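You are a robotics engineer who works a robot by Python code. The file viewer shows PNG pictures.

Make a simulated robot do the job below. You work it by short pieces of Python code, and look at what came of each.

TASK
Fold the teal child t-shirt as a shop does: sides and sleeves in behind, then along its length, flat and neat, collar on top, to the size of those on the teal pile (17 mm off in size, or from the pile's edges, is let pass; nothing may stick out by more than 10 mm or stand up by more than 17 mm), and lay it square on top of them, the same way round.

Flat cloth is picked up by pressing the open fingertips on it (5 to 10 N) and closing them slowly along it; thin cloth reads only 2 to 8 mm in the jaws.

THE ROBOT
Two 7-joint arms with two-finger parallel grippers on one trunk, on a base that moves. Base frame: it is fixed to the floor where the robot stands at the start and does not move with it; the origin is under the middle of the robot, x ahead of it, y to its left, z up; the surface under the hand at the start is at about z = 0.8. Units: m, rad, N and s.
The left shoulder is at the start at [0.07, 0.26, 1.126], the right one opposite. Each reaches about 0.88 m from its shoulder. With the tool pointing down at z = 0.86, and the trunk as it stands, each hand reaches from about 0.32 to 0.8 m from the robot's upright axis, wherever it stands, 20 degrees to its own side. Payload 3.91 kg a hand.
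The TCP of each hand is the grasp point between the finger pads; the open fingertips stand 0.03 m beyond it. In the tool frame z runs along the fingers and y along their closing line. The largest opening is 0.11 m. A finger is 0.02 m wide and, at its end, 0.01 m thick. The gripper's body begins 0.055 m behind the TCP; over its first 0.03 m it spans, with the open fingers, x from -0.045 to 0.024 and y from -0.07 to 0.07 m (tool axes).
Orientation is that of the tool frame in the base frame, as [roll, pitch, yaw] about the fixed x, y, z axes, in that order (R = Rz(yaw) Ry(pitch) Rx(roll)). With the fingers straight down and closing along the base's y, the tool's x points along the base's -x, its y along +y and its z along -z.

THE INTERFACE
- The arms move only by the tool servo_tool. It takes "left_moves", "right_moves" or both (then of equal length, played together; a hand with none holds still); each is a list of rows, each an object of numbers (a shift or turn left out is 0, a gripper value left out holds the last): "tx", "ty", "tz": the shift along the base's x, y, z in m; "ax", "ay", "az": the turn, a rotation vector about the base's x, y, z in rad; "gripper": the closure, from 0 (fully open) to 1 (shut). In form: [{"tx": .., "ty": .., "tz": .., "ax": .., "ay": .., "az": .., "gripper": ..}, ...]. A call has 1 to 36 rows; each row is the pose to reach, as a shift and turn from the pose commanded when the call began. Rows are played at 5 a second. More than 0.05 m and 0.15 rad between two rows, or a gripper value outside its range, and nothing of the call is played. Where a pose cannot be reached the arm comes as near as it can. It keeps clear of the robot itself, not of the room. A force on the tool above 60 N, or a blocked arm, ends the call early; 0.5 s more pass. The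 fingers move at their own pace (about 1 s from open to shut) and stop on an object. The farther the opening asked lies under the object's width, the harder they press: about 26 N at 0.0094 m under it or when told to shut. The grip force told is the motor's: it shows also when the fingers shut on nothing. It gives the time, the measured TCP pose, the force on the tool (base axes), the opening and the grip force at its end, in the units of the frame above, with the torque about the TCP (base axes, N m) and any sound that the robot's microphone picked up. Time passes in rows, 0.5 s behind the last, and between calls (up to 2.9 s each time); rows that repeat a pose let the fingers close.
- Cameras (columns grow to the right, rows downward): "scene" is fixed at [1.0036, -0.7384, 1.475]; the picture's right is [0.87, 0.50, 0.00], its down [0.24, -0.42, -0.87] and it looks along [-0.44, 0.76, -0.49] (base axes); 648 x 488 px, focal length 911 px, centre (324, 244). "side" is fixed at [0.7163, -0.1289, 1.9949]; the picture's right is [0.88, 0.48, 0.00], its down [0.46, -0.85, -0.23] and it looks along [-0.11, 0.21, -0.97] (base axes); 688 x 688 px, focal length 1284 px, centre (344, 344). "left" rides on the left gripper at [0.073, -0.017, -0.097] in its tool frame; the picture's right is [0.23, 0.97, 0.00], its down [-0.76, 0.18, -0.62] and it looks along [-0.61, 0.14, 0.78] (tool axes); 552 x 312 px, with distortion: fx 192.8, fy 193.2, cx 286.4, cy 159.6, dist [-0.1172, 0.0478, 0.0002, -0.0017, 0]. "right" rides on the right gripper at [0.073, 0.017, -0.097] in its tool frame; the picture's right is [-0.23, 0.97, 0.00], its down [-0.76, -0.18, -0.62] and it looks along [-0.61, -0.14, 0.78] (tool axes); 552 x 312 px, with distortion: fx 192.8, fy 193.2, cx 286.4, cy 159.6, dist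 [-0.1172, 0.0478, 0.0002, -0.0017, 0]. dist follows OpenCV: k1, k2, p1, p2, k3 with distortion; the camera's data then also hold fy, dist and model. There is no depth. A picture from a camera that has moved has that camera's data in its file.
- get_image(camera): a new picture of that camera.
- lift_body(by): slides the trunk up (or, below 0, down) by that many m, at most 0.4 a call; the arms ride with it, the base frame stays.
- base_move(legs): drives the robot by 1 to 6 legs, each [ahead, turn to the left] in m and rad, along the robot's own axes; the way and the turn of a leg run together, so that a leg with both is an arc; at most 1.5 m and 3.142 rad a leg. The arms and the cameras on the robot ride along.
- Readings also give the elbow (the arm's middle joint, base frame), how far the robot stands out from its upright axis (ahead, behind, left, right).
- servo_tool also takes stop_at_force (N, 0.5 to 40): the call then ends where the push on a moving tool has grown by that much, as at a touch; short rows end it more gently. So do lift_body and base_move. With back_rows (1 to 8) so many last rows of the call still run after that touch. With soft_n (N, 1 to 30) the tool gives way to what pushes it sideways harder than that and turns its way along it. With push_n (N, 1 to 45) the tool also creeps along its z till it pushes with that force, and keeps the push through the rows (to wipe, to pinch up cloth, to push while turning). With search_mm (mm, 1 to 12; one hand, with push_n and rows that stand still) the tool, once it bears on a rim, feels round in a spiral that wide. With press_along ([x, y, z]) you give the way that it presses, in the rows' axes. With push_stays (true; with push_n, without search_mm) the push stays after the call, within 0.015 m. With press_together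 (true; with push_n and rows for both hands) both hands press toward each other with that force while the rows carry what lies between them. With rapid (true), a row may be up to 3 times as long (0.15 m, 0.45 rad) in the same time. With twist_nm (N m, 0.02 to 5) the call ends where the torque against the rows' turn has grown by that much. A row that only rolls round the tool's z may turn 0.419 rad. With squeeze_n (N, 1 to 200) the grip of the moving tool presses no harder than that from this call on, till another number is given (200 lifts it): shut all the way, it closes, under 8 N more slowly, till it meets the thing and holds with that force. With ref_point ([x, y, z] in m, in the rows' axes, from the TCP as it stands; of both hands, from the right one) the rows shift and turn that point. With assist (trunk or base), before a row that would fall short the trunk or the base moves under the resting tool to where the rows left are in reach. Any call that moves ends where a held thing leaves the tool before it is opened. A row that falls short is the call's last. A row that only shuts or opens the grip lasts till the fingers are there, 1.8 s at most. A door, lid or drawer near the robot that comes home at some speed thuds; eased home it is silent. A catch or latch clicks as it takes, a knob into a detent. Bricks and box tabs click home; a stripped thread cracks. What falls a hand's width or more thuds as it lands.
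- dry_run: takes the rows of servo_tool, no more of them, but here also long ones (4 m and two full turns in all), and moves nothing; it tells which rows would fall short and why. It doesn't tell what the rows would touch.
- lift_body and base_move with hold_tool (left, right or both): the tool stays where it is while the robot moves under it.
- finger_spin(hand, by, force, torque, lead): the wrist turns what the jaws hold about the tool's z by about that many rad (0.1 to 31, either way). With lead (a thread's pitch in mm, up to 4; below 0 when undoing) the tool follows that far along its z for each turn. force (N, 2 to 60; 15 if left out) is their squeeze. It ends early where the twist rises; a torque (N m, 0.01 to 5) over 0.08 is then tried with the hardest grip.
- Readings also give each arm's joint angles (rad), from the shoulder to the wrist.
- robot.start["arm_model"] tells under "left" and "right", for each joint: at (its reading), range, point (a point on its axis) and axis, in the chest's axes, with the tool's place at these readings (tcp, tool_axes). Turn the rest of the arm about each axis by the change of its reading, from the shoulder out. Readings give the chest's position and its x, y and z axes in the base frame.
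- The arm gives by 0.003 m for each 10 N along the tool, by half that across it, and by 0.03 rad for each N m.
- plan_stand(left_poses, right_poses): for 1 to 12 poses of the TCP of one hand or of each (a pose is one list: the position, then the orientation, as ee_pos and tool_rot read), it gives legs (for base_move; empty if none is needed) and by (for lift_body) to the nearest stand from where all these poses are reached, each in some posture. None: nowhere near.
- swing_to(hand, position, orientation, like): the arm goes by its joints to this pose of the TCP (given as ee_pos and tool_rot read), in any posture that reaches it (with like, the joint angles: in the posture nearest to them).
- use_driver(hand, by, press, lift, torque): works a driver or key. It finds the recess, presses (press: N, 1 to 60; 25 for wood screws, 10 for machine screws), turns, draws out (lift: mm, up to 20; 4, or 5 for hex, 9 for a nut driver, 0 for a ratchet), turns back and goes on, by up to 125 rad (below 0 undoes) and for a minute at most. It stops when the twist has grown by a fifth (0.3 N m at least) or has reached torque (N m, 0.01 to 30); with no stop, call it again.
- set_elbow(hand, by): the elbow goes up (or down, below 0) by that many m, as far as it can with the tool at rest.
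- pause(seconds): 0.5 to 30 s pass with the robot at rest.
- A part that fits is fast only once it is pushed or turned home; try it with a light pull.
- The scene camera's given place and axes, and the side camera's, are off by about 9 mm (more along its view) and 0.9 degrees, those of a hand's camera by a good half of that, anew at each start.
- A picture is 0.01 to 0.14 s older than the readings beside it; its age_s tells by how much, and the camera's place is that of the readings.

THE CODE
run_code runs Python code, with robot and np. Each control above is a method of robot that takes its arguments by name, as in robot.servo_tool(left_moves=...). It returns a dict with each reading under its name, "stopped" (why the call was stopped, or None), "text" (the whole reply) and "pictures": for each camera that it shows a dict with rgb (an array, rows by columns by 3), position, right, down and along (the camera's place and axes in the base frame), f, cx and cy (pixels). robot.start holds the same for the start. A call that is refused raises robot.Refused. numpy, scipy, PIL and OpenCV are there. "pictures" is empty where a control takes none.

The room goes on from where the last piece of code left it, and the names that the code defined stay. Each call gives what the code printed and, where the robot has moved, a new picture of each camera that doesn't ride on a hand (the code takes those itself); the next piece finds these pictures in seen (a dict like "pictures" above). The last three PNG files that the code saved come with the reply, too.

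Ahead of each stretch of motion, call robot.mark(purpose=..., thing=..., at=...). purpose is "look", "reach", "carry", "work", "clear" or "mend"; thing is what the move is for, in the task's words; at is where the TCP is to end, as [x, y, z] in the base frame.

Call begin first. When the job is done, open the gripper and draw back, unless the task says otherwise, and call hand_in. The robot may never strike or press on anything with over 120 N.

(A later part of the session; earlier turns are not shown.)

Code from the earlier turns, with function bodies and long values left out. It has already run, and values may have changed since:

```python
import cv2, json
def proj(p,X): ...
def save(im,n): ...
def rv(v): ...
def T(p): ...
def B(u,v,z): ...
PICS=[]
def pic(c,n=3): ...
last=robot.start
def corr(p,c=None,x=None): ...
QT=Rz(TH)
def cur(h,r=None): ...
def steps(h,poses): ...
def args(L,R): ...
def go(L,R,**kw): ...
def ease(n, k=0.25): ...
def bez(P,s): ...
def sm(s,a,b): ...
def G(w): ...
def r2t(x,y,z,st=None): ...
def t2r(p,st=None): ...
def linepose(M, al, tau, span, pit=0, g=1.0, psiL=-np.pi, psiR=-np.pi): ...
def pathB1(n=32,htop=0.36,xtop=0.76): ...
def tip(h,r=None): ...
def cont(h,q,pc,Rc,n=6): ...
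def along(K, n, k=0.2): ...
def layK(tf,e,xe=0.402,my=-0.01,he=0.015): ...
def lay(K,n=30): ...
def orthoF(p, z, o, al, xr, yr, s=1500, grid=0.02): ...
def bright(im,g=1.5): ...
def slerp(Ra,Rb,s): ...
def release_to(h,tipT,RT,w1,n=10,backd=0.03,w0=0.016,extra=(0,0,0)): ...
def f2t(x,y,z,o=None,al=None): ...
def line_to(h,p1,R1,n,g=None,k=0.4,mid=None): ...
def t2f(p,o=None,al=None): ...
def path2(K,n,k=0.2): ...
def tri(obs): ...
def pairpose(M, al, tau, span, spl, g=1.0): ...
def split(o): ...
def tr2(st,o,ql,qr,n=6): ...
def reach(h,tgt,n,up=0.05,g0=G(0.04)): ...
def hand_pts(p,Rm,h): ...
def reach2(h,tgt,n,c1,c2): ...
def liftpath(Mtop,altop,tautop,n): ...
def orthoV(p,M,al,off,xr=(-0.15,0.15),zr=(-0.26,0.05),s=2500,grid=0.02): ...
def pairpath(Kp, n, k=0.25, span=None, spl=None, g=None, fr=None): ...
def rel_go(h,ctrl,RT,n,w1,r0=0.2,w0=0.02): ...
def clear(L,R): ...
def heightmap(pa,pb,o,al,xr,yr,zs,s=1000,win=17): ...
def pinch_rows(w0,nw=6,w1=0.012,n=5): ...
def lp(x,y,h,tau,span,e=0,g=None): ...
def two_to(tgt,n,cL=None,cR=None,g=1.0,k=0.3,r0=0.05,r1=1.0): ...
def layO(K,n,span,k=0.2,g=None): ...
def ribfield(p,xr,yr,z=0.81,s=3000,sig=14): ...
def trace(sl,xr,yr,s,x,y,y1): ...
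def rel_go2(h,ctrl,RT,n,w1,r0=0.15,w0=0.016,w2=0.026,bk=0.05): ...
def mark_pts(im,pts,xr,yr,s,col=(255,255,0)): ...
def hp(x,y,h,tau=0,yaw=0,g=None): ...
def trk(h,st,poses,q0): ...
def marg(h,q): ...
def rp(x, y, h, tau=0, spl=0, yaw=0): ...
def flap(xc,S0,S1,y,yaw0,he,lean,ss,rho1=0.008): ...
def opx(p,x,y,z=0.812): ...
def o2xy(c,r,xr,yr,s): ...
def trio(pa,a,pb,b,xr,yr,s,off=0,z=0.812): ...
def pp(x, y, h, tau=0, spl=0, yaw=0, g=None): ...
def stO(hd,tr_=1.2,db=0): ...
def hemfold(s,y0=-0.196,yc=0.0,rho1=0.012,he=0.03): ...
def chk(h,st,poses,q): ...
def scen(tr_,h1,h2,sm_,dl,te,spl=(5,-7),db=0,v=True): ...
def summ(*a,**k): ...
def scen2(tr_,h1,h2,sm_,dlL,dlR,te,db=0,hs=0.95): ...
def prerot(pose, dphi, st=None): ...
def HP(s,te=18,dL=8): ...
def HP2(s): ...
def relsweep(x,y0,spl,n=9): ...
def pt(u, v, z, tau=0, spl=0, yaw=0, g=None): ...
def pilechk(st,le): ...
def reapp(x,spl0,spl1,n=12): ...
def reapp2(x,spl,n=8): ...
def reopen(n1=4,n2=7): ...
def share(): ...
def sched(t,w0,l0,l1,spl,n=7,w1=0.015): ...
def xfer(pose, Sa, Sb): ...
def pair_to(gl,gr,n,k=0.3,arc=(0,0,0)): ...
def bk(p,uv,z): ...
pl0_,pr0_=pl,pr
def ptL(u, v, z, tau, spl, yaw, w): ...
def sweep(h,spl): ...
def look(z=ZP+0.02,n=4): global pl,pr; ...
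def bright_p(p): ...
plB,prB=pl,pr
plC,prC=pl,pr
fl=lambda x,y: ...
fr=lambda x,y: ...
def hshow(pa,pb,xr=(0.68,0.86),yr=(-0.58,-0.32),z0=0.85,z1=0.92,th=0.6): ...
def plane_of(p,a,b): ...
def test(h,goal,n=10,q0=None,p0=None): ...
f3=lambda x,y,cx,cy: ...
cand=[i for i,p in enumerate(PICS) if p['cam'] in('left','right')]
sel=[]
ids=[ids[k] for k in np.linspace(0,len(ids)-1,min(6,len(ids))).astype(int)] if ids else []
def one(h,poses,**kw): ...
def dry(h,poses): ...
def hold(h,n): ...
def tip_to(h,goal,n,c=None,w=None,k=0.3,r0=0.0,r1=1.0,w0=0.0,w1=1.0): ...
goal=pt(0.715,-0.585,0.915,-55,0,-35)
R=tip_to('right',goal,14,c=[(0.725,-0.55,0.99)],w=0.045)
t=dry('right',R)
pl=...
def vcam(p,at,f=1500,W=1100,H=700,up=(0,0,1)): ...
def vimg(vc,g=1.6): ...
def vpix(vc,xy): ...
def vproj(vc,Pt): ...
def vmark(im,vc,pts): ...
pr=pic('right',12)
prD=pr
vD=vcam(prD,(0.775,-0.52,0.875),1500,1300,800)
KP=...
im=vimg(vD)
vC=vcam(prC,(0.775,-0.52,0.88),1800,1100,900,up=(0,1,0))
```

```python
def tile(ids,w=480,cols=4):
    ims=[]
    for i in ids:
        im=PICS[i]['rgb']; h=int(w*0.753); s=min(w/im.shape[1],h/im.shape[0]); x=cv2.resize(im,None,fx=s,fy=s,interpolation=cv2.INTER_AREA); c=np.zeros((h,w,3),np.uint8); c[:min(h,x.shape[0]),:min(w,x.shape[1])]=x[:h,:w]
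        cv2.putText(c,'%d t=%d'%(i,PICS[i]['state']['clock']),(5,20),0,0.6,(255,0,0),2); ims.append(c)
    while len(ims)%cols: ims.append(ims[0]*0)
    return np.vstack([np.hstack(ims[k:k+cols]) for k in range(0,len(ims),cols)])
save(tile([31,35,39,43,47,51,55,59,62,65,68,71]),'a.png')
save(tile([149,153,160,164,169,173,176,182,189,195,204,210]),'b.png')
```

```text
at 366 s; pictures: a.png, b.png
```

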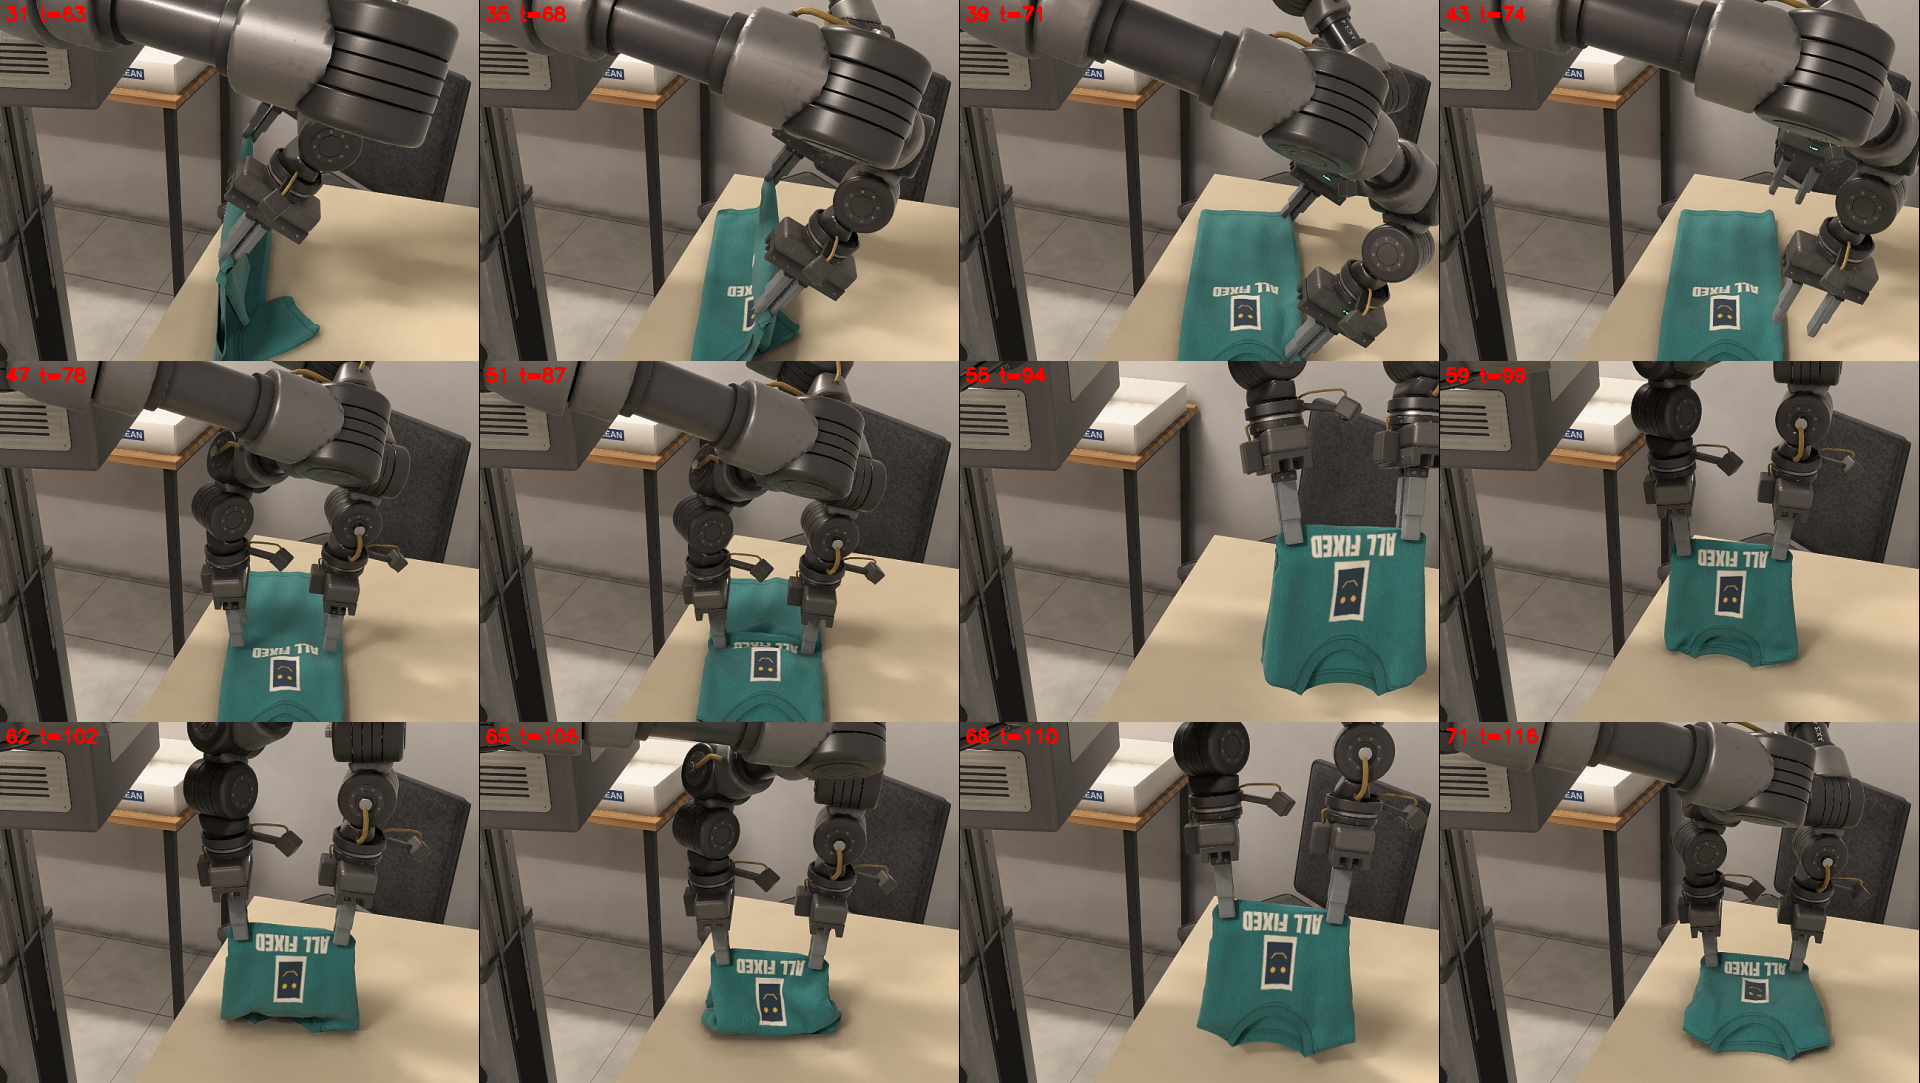

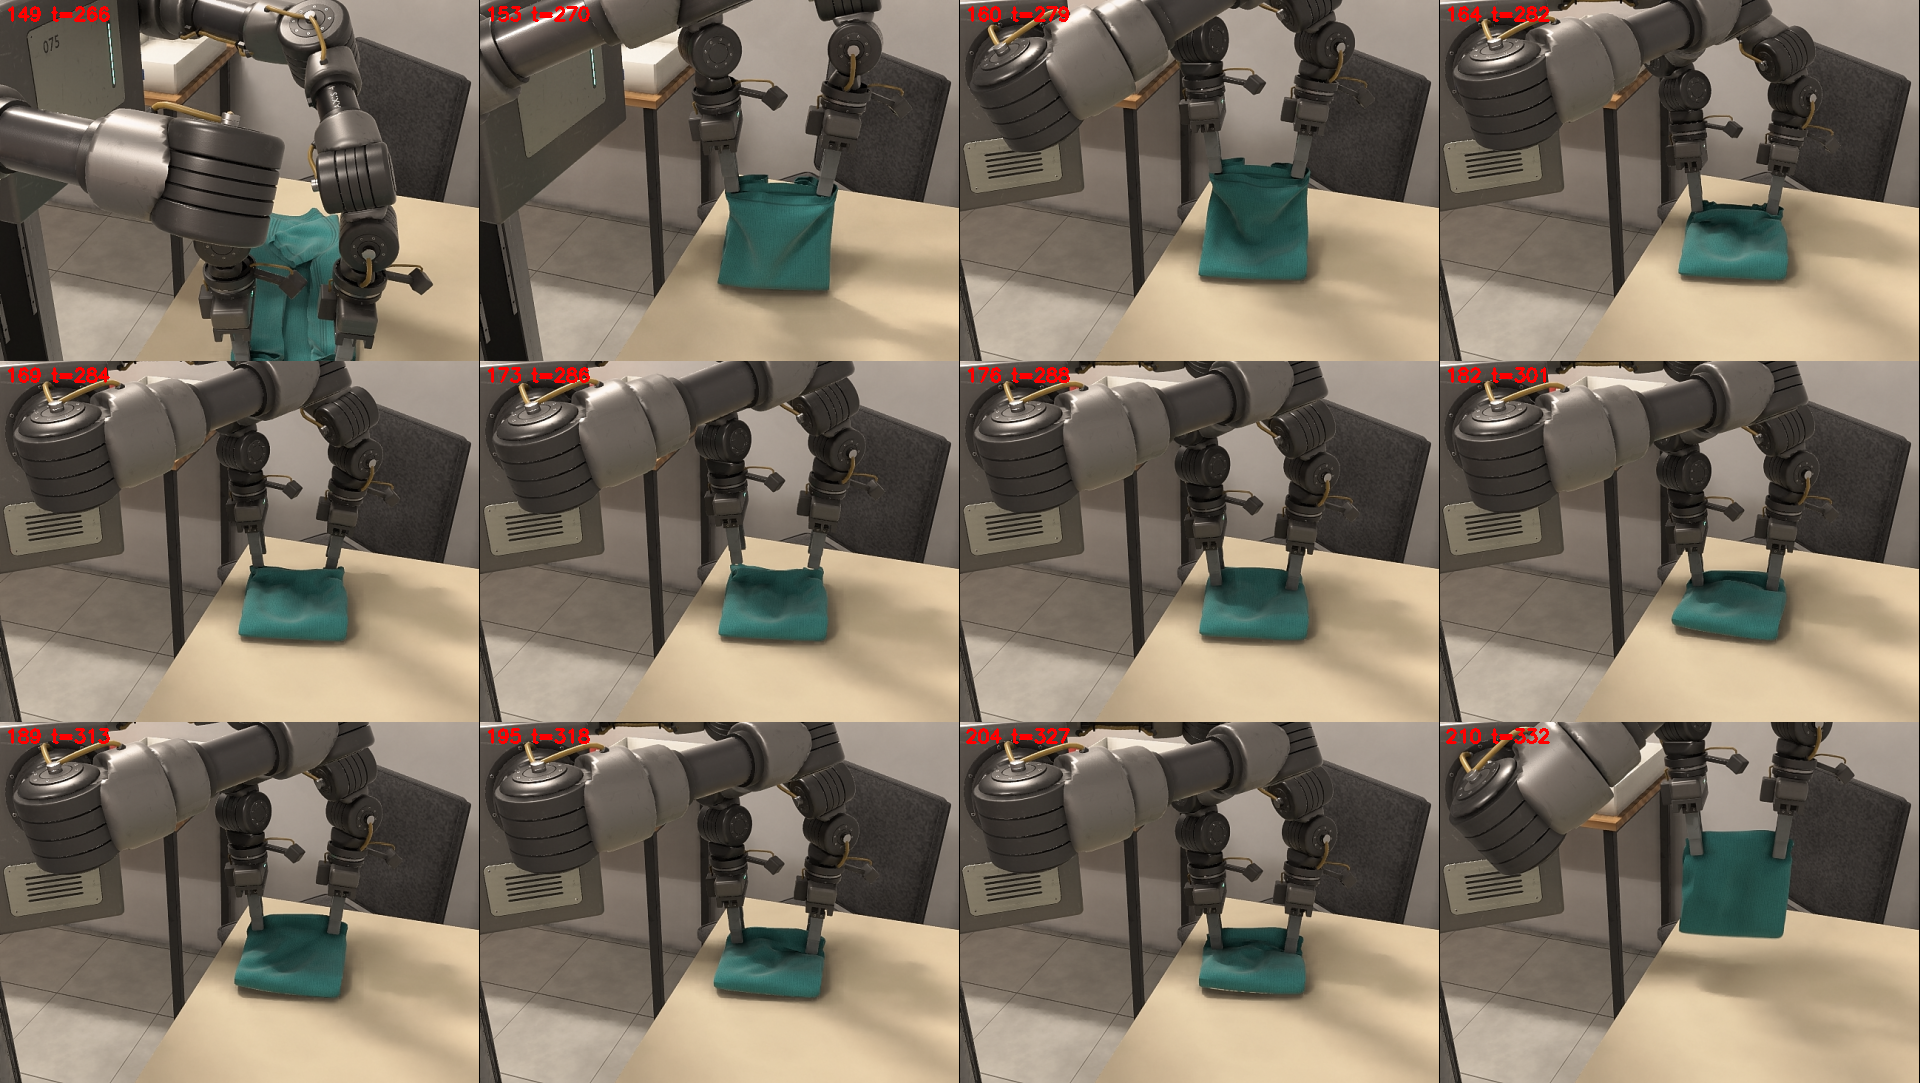

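```python
def t2(*obs):
    X,e=tri(list(obs)); return X.round(4),[x[0].tolist() for x in e]
print('pile tip',t2((prD,vpix(vD,(618,697))),(pr0_,np.array([[998/2-.25,24/2-.25]]))))
print('pile shoulder',t2((prD,vpix(vD,(322,715))),(pr0_,np.array([[923/2-.25,124/2-.25]]))))
for nm,a,b in [('farTip',(1010,380),(868,632)),('nearTip',(185,255),(58,325)),('hem corner top',(395,385),(255,542)),('hem corner top2',(400,400),(255,580)),('inner corner',(575,420),(450,668)),('zig',(492,310),(365,538)),('zig2',(470,440),(310,585)),('zig3',(642,355),(505,572)),('hole L',(752,365),(572,462)),('hole R',(870,358),(738,527)),('hem bottom',(690,592),(440,722)),('band mid',(450,280),(330,405))]:
    print(nm,*t2((prD,vpix(vD,a)),(prC,vpix(vC,b))))
fr=lambda x,y: np.array([[150+(x+.5)/6-.5,(y+.5)/6-.5]])
print('print TR far',t2((prD,vpix(vD,(652,190))),(prC,fr(636,298)))); print('print TR near',t2((prD,vpix(vD,(428,182))),(prC,fr(673,525)))); print('near eye',t2((prD,vpix(vD,(494,133))),(prC,fr(530,462))))
```

```text
pile tip (array([ 0.759, -0.558,  0.85 ]), [[-0.5, -1.0], [-1.0, 1.5]])
pile shoulder (array([ 0.718, -0.541,  0.844]), [[0.7, 1.9], [0.6, -1.9]])
farTip [ 0.821 -0.546  0.883] [[0.3, 0.6], [0.2, -0.6]]
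nearTip [ 0.71  -0.501  0.899] [[-0.0, -0.2], [0.0, 0.2]]
hem corner top [ 0.734 -0.532  0.888] [[0.1, 0.3], [0.0, -0.3]]
hem corner top2 [ 0.734 -0.537  0.889] [[0.1, 0.2], [0.0, -0.2]]
inner corner [ 0.758 -0.549  0.887] [[-1.3, -3.1], [-0.5, 2.8]]
zig [ 0.75  -0.53   0.896] [[-0.3, -0.8], [-0.1, 0.7]]
zig2 [ 0.742 -0.54   0.883] [[0.4, 1.1], [0.1, -1.0]]
zig3 [ 0.769 -0.536  0.89 ] [[-0.1, -0.2], [-0.1, 0.2]]
hole L [ 0.784 -0.524  0.881] [[2.3, 5.3], [1.3, -5.4]]
hole R [ 0.804 -0.531  0.883] [[1.0, 2.0], [0.6, -2.1]]
hem bottom [ 0.761 -0.564  0.869] [[1.5, 4.0], [0.9, -3.1]]
band mid [ 0.746 -0.512  0.895] [[0.1, 0.3], [0.0, -0.3]]
print TR far (array([ 0.8  , -0.445,  0.885]), [[0.1, 0.3], [0.0, -0.4]])
print TR near (array([ 0.757, -0.443,  0.89 ]), [[-0.0, -0.1], [-0.0, 0.2]])
near eye (array([ 0.775, -0.418,  0.892]), [[0.0, 0.1], [-0.0, -0.2]])
at 366 s; pictures: none, as the robot has not moved
```

```python
es=np.array([0.7071,0.7071,0]); et=np.array([0.7071,-0.7071,0]); C0=np.array([0.734,-0.535,0])
def dg(s,t,z,tau,w=None,yaw=-45):
    P_=C0+s*es+t*et; return pt(P_[0],P_[1],z,tau,0,yaw,None if w is None else G(w))
goal=dg(0.005,0.008,0.872,-28)
above=C0+0.001*es+0.008*et+[0,0,0.93]
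R=tip_to('right',goal,11,c=[above+[-0.005,-0.01,0],above],w=0.034,r0=0,r1=0.7,w1=0.6)
print(np.array([x[0]+x[1][:,2]*0.03 for x in R]).round(3))
print(steps('right',R),min(clear(hold('left',len(R)),R)))
t=dry('right',R); print(t)
def look2(at=(0.77,-0.52,0.875),n=5,fL=2400,fR=1100):
    global pl,pr,vL,vR
    pl=pic('left',n);pr=pic('right',n)
    vL=vcam(pl,(0.80,-0.46,0.88),fL*0.42,1200,900,up=(1,0,0.3)) if fL<0 else None
    save(cv2.resize(bright(pl['rgb'][10:210,170:410],1.3),None,fx=5,fy=5,interpolation=cv2.INTER_CUBIC),'a.png')
    vR=vcam(pr,at,fR,1200,800); save(vimg(vR,1.4),'b.png')
if t=='every row is in reach':
    robot.mark(purpose='mend',thing='curled hem corner of the teal t-shirt',at=B(*goal[0]).tolist())
    r=one('right',R); print(tip('right')); look2((0.75,-0.53,0.88))
```

```text
[[ 0.718 -0.582  0.917]
 [ 0.721 -0.576  0.919]
 [ 0.726 -0.567  0.922]
 [ 0.731 -0.559  0.923]
 [ 0.734 -0.552  0.922]
 [ 0.737 -0.547  0.919]
 [ 0.739 -0.543  0.911]
 [ 0.741 -0.54   0.9  ]
 [ 0.742 -0.538  0.887]
 [ 0.743 -0.537  0.877]
 [ 0.743 -0.537  0.872]]
(np.float64(0.01306876836739392), 0.12732760328457804) 0.099
every row is in reach
t=368.4 stopped=None stand [ 0.345 -0.245 -0.638  1.2  ]
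  left T [ 0.869 -0.47   1.03 ] rot [3.138, 0.068, 0.237] F [-0.3, 0.1, 0.3] w 0.11 g 0.1 q [ 2.02  0.24 -2.05  1.57 -1.17  0.5   0.4 ]
  right T [ 0.733 -0.547  0.898] rot [-2.649, -0.002, -0.573] F [-0.8, -1.6, -1.5] w 0.0336 g 0.0 q [ 1.65  0.32 -1.96  1.86 -0.71 -0.07  0.07]
[ 0.743 -0.537  0.872]
at 369 s; pictures: scene, side, a.png, b.png
```

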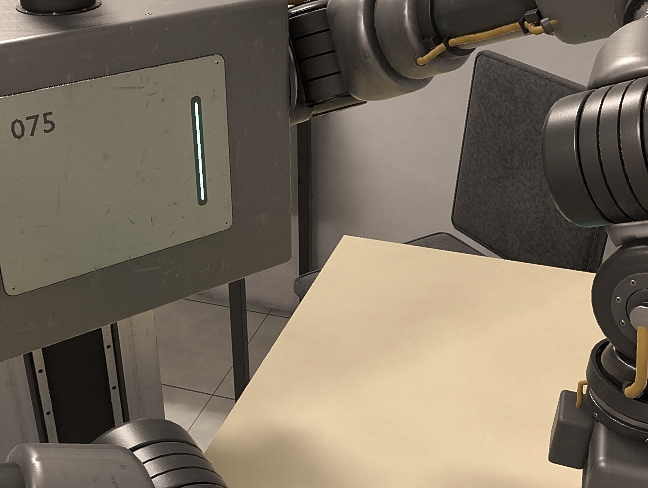

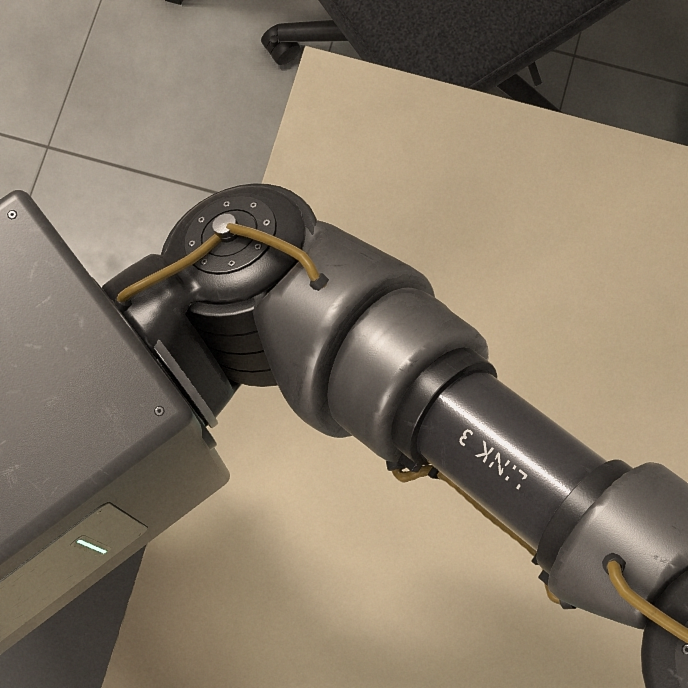

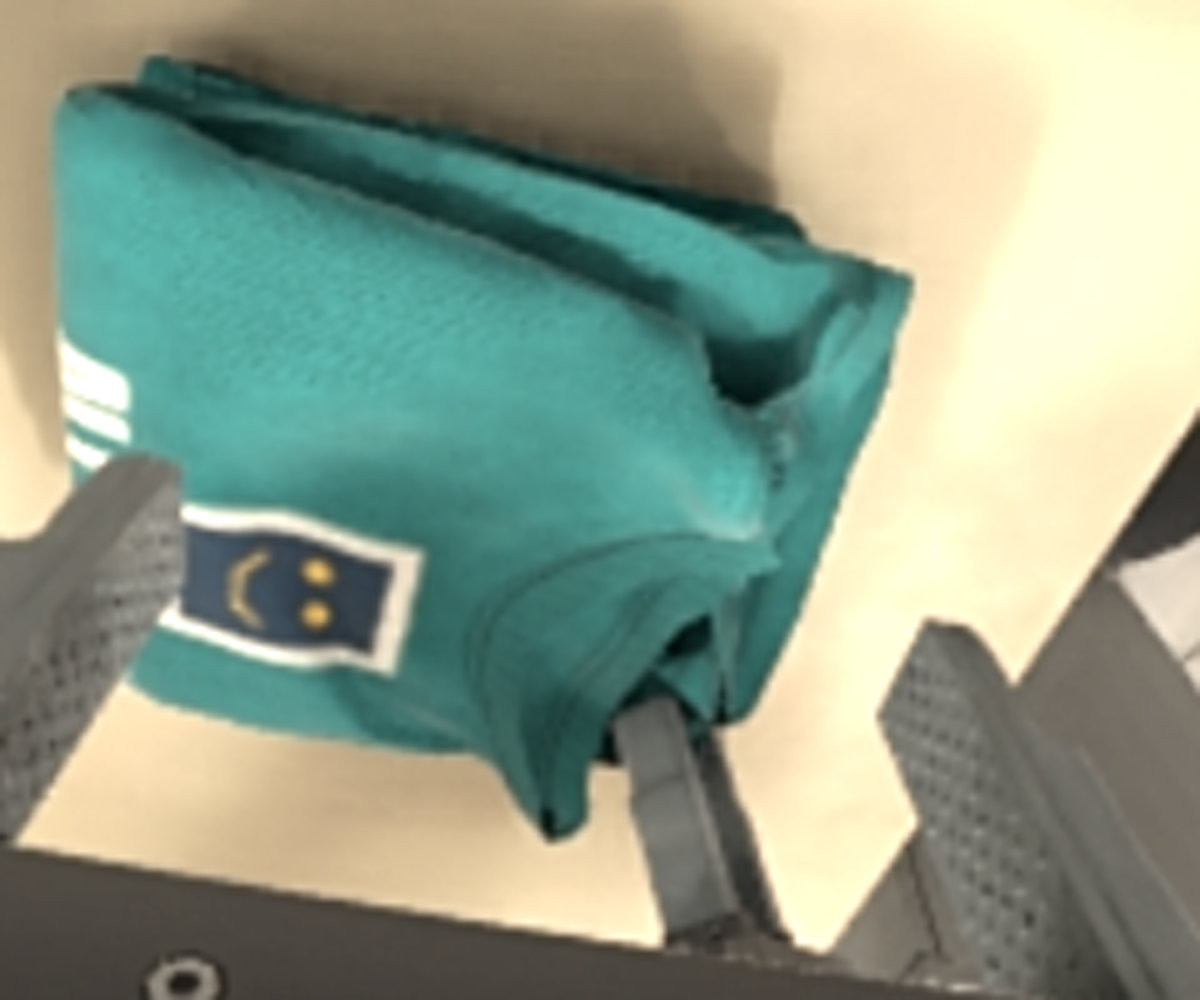

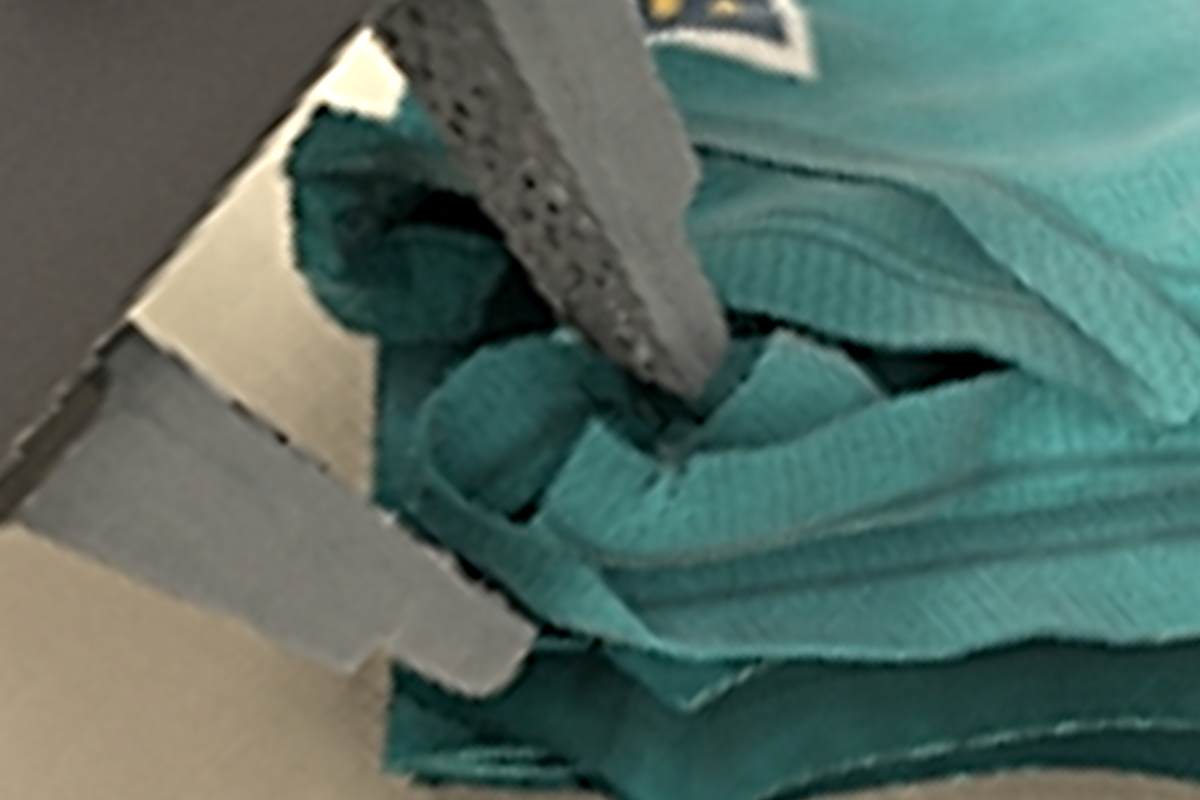

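```python
R=[dg(0.005-0.009*s,0.008,0.872-0.002*s,-28,w) for s,w in ((0.25,0.026),(0.5,0.018),(0.8,0.011))]
g_=dg(-0.004,0.008,0.870,-28); R+=[(g_[0],g_[1],1.0)]*3
for s in ease(7,0.35):
    g_=dg(-0.004-0.020*s,0.008-0.004*s,0.870+0.002*s,-28-32*s); R.append((g_[0],g_[1],1.0))
print(steps('right',R),dry('right',R))
robot.mark(purpose='mend',thing='pull the hem corner of the teal t-shirt flat',at=B(*R[-1][0]).tolist())
r=one('right',R); print(tip('right')); look2((0.75,-0.53,0.88))
```

```text
(np.float64(0.006854376877474866), 0.11097632875616832) every row is in reach
t=371.7 stopped=None stand [ 0.345 -0.245 -0.638  1.199]
  left T [ 0.87 -0.47  1.03] rot [3.138, 0.068, 0.237] F [-0.4, -0.2, 0.5] w 0.11 g 0.1 q [ 2.03  0.24 -2.05  1.56 -1.18  0.5   0.4 ]
  right T [ 0.702 -0.574  0.887] rot [-2.1, -0.002, -0.569] F [-1.0, -1.8, -2.2] w 0.0048 g 25.8 q [ 1.34  0.69 -1.9   1.92 -0.18  0.02 -0.4 ]
[ 0.72  -0.556  0.872]
at 372 s; pictures: scene, side, a.png, b.png
```

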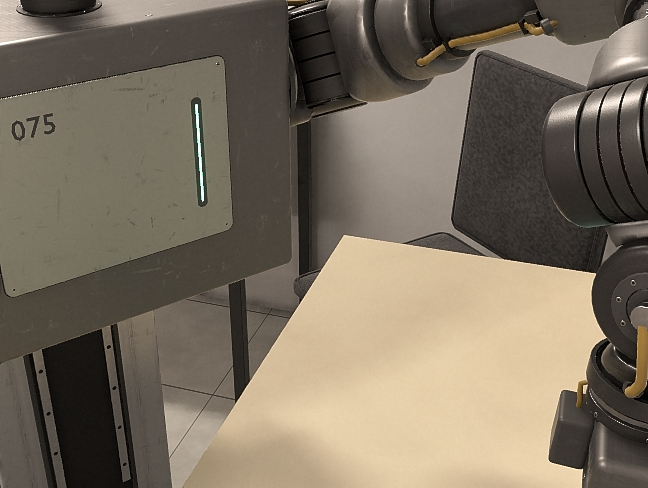

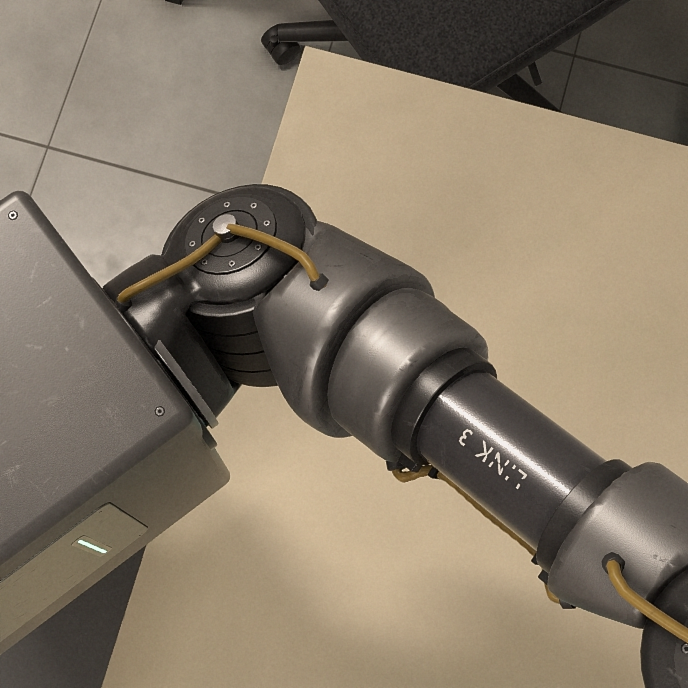

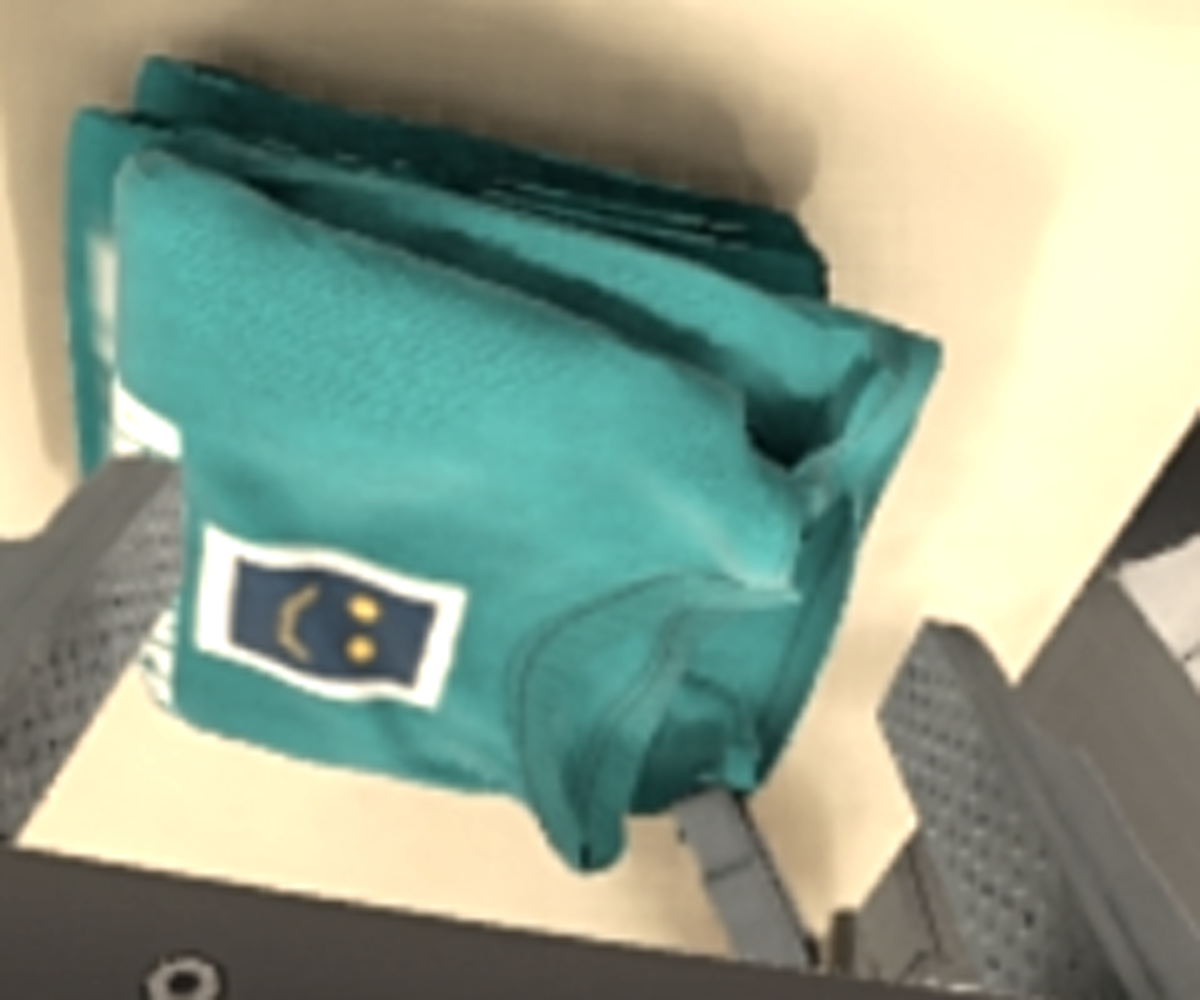

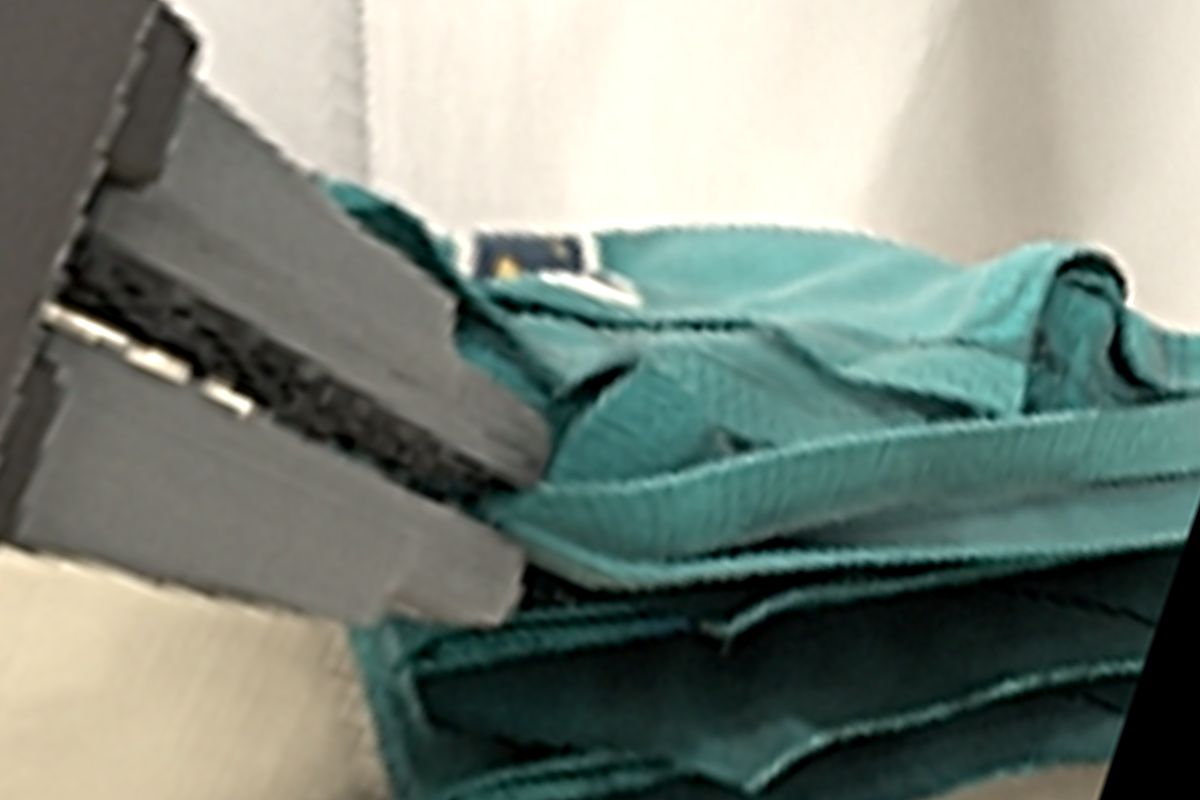

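```python
def top(p,z=0.875,s=3000,xr=(0.67,0.93),yr=(-0.60,-0.29)): return orthoF(bright_p(p),z,(0,0),0,xr,yr,s,0.02)
def pile_outline(im,z,p,s=3000,xr=(0.67,0.93),yr=(-0.60,-0.29),zo=None):
    # where the pile's outline, raised to height z, would be
    P_=np.array([(0.887,-0.341),(0.895,-0.525),(0.872,-0.538),(0.858,-0.552),(0.81,-0.54),(0.761,-0.555),(0.745,-0.541),(0.717,-0.534),(0.715,-0.34),(0.80,-0.333)])
    q=np.stack([(yr[1]-P_[:,1])*s,(xr[1]-P_[:,0])*s],1).round().astype(np.int32); im=im.copy(); cv2.polylines(im,[q],True,(255,255,0),1); return im
save(np.hstack([pile_outline(top(p,0.868),0.868,p) for p in (plC,pl)]),'a.png')
```

```text
at 372 s; pictures: a.png
```

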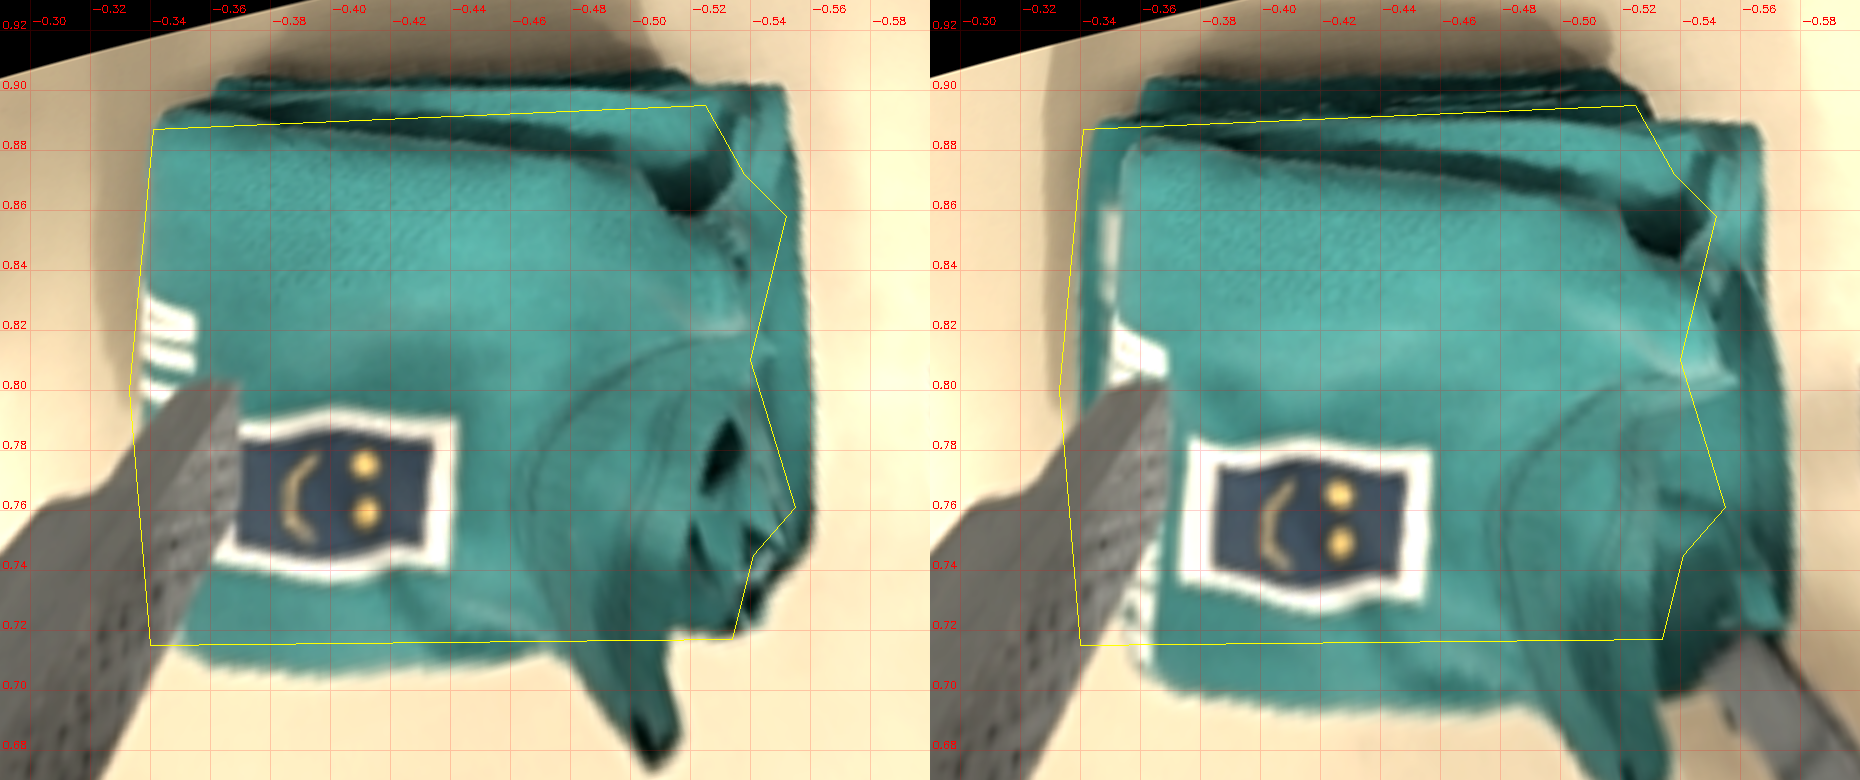

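```python
def shift(h,dv,n,rot=None,k=0.35,g=None):
    p,Rm=cur(h); t0=tip(h); o=[]
    for s in ease(n,k):
        R1=Rm if rot is None else rv(np.array(rot)*s)@Rm; o.append((t0+np.array(dv)*s-R1[:,2]*0.03,R1,g))
    return o
R=shift('right',(0.004,0.022,0.002),6)
robot.mark(purpose='mend',thing='slide the teal t-shirt back onto the pile',at=B(*(R[-1][0]+[0,0.024,0])).tolist())
r=one('right',R); print(tip('right')); plE=pl; look2((0.75,-0.51,0.88))
save(np.hstack([pile_outline(top(p,0.868),0.868,p) for p in (plE,pl)]),'a.png')
```

```text
t=373.2 stopped=None stand [ 0.345 -0.245 -0.638  1.199]
  left T [ 0.869 -0.471  1.03 ] rot [3.138, 0.068, 0.237] F [-0.3, -0.3, 0.3] w 0.11 g 0.0 q [ 2.03  0.24 -2.05  1.56 -1.18  0.5   0.4 ]
  right T [ 0.705 -0.552  0.889] rot [-2.101, -0.002, -0.569] F [-1.2, -2.5, -2.2] w 0.0048 g 26.5 q [ 1.33  0.65 -1.89  1.95 -0.18 -0.04 -0.38]
[ 0.724 -0.534  0.874]
at 373 s; pictures: scene, side, b.png, a.png
```

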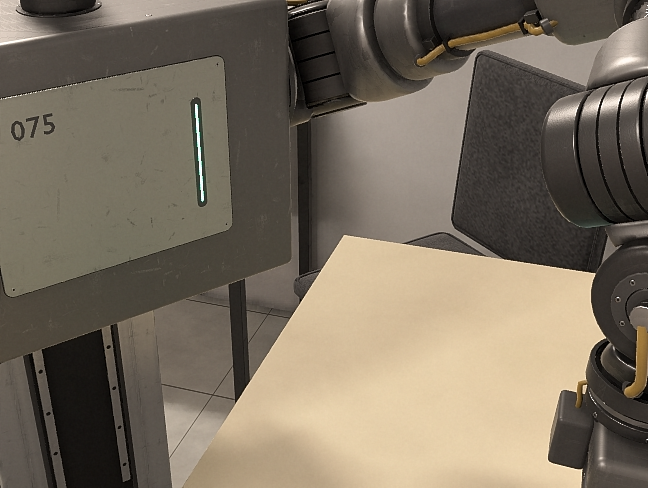

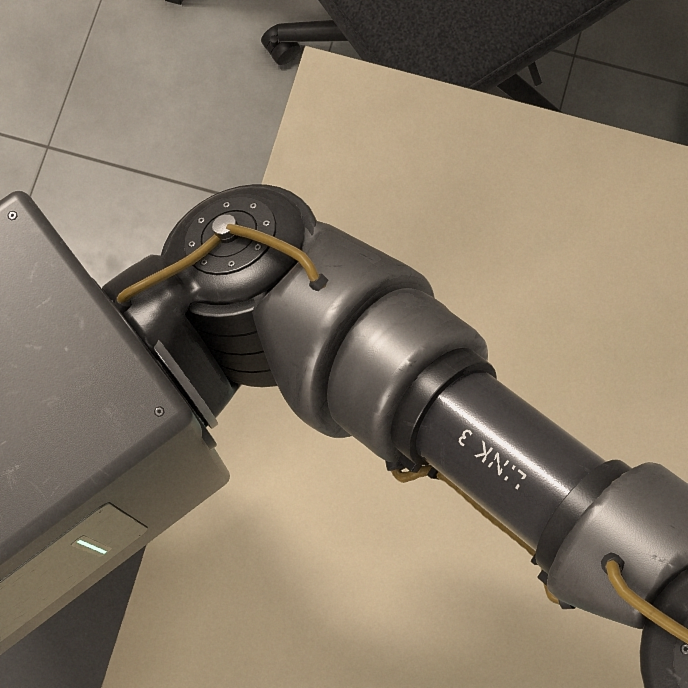

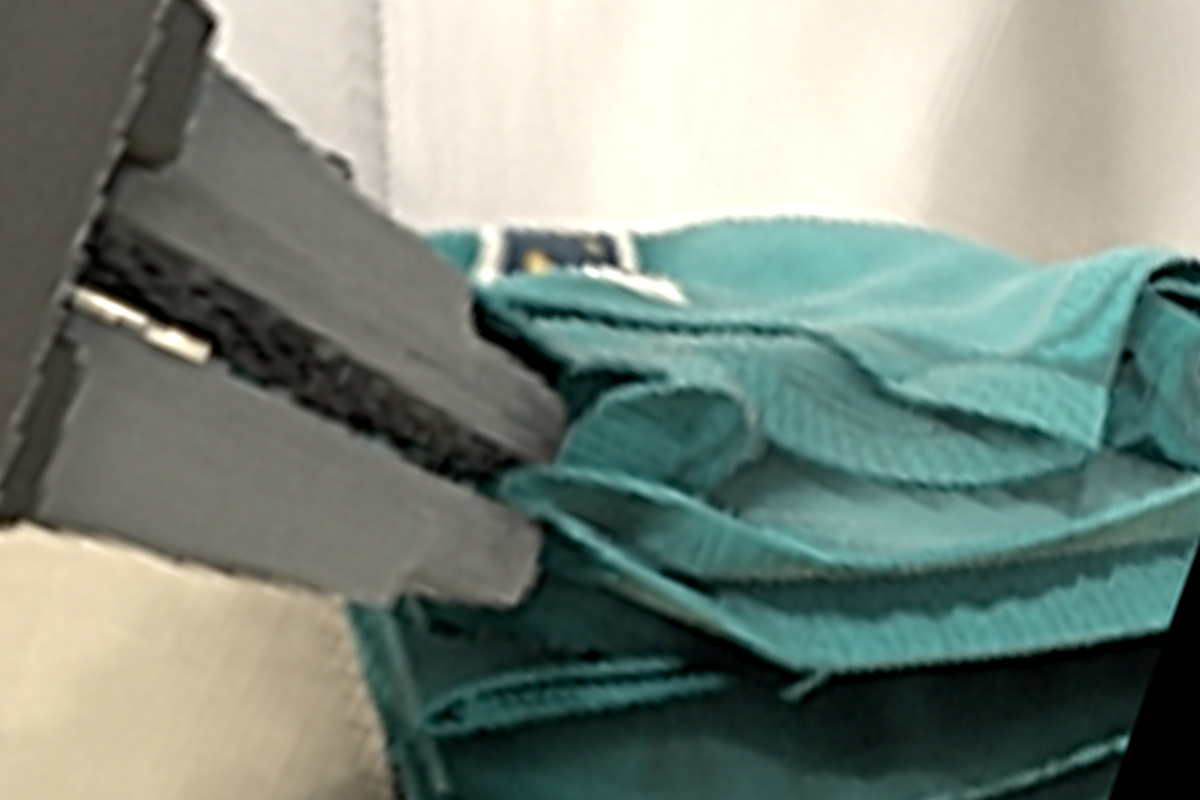

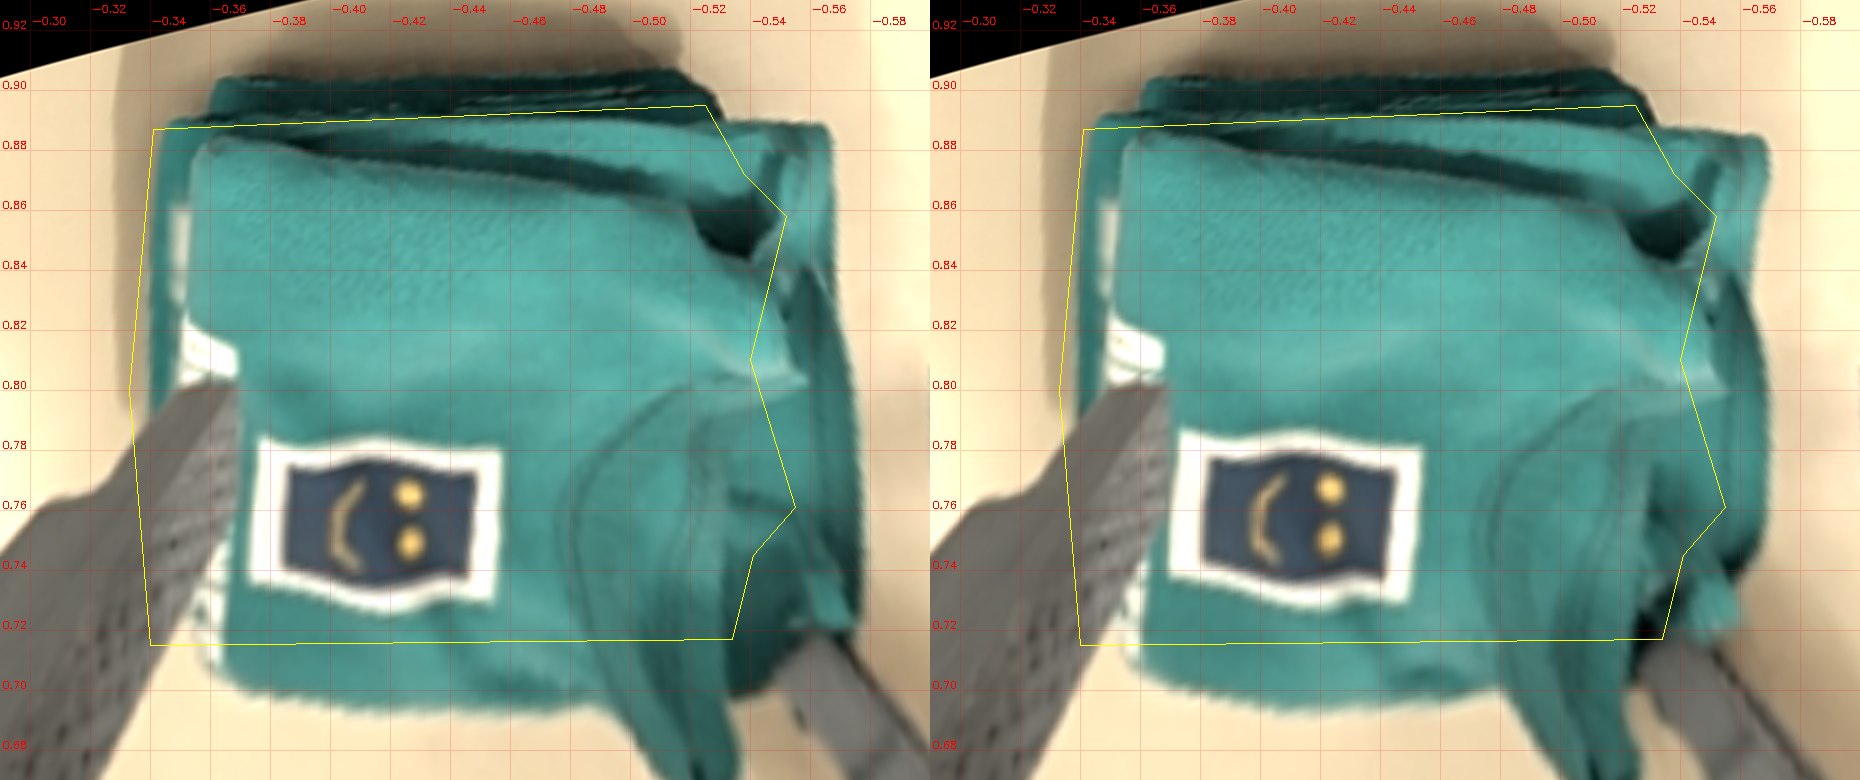

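```python
def ptLow(P_,tau,yaw,w,spl=0):
    # pose from the inner edge of the right-side (lower, for tau<0) fingertip
    p,Rm,g=pt(P_[0],P_[1],P_[2],tau,spl,yaw,G(w)); return (p-Rm[:,1]*w/2,Rm,g)
t0=tip('right'); R=[]
for s in ease(5,0.4):
    P_=t0+np.array([-0.004,-0.024,-0.004])*s; g_=pt(*P_,-60-6*s,0,-45); R.append((g_[0],g_[1],1.0))
Rm=R[-1][1]; low=P_+Rm[:,1]*0.0024
for w in (0.012,0.02,0.026): R.append(ptLow(low,-66,-45,w))
ta=R[-1][0]+R[-1][1][:,2]*0.03; Ra=R[-1][1]
goal=pt(0.645,-0.535,0.888,-66,0,-68); tb=goal[0]+goal[1][:,2]*0.03
for s in ease(10,0.3):
    tt=bez([ta,ta+[-0.025,-0.025,0.0],np.array([0.66,-0.58,0.885]),tb],s); Rm=slerp(Ra,goal[1],sm(s,0.2,1)); R.append((tt-Rm[:,2]*0.03,Rm,G(0.026+0.014*sm(s,0.4,1))))
print(steps('right',R),min(hand_pts(x[0],x[1],'right')[:,2].min() for x in R)); t=dry('right',R); print(t)
if t=='every row is in reach':
    robot.mark(purpose='mend',thing='hem corner and near shoulder of the teal t-shirt',at=B(*goal[0]).tolist())
    r=one('right',R); print(tip('right')); look2((0.72,-0.51,0.88),8,fR=1600)
```

```text
(np.float64(0.015332861463992702), 0.09741850256414884) 0.8407531911270063
every row is in reach
t=377.3 stopped=None stand [ 0.345 -0.245 -0.638  1.2  ]
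  left T [ 0.869 -0.471  1.03 ] rot [3.138, 0.068, 0.237] F [0.2, -0.1, 0.5] w 0.11 g 0.0 q [ 2.03  0.24 -2.05  1.56 -1.18  0.5   0.4 ]
  right T [ 0.62  -0.545  0.9  ] rot [-1.988, 0.002, -0.969] F [-1.1, -2.5, -1.8] w 0.0384 g 0.0 q [ 1.02  0.86 -1.88  2.35  0.24 -0.57 -0.65]
[ 0.645 -0.535  0.888]
at 377 s; pictures: scene, side, a.png, b.png
```

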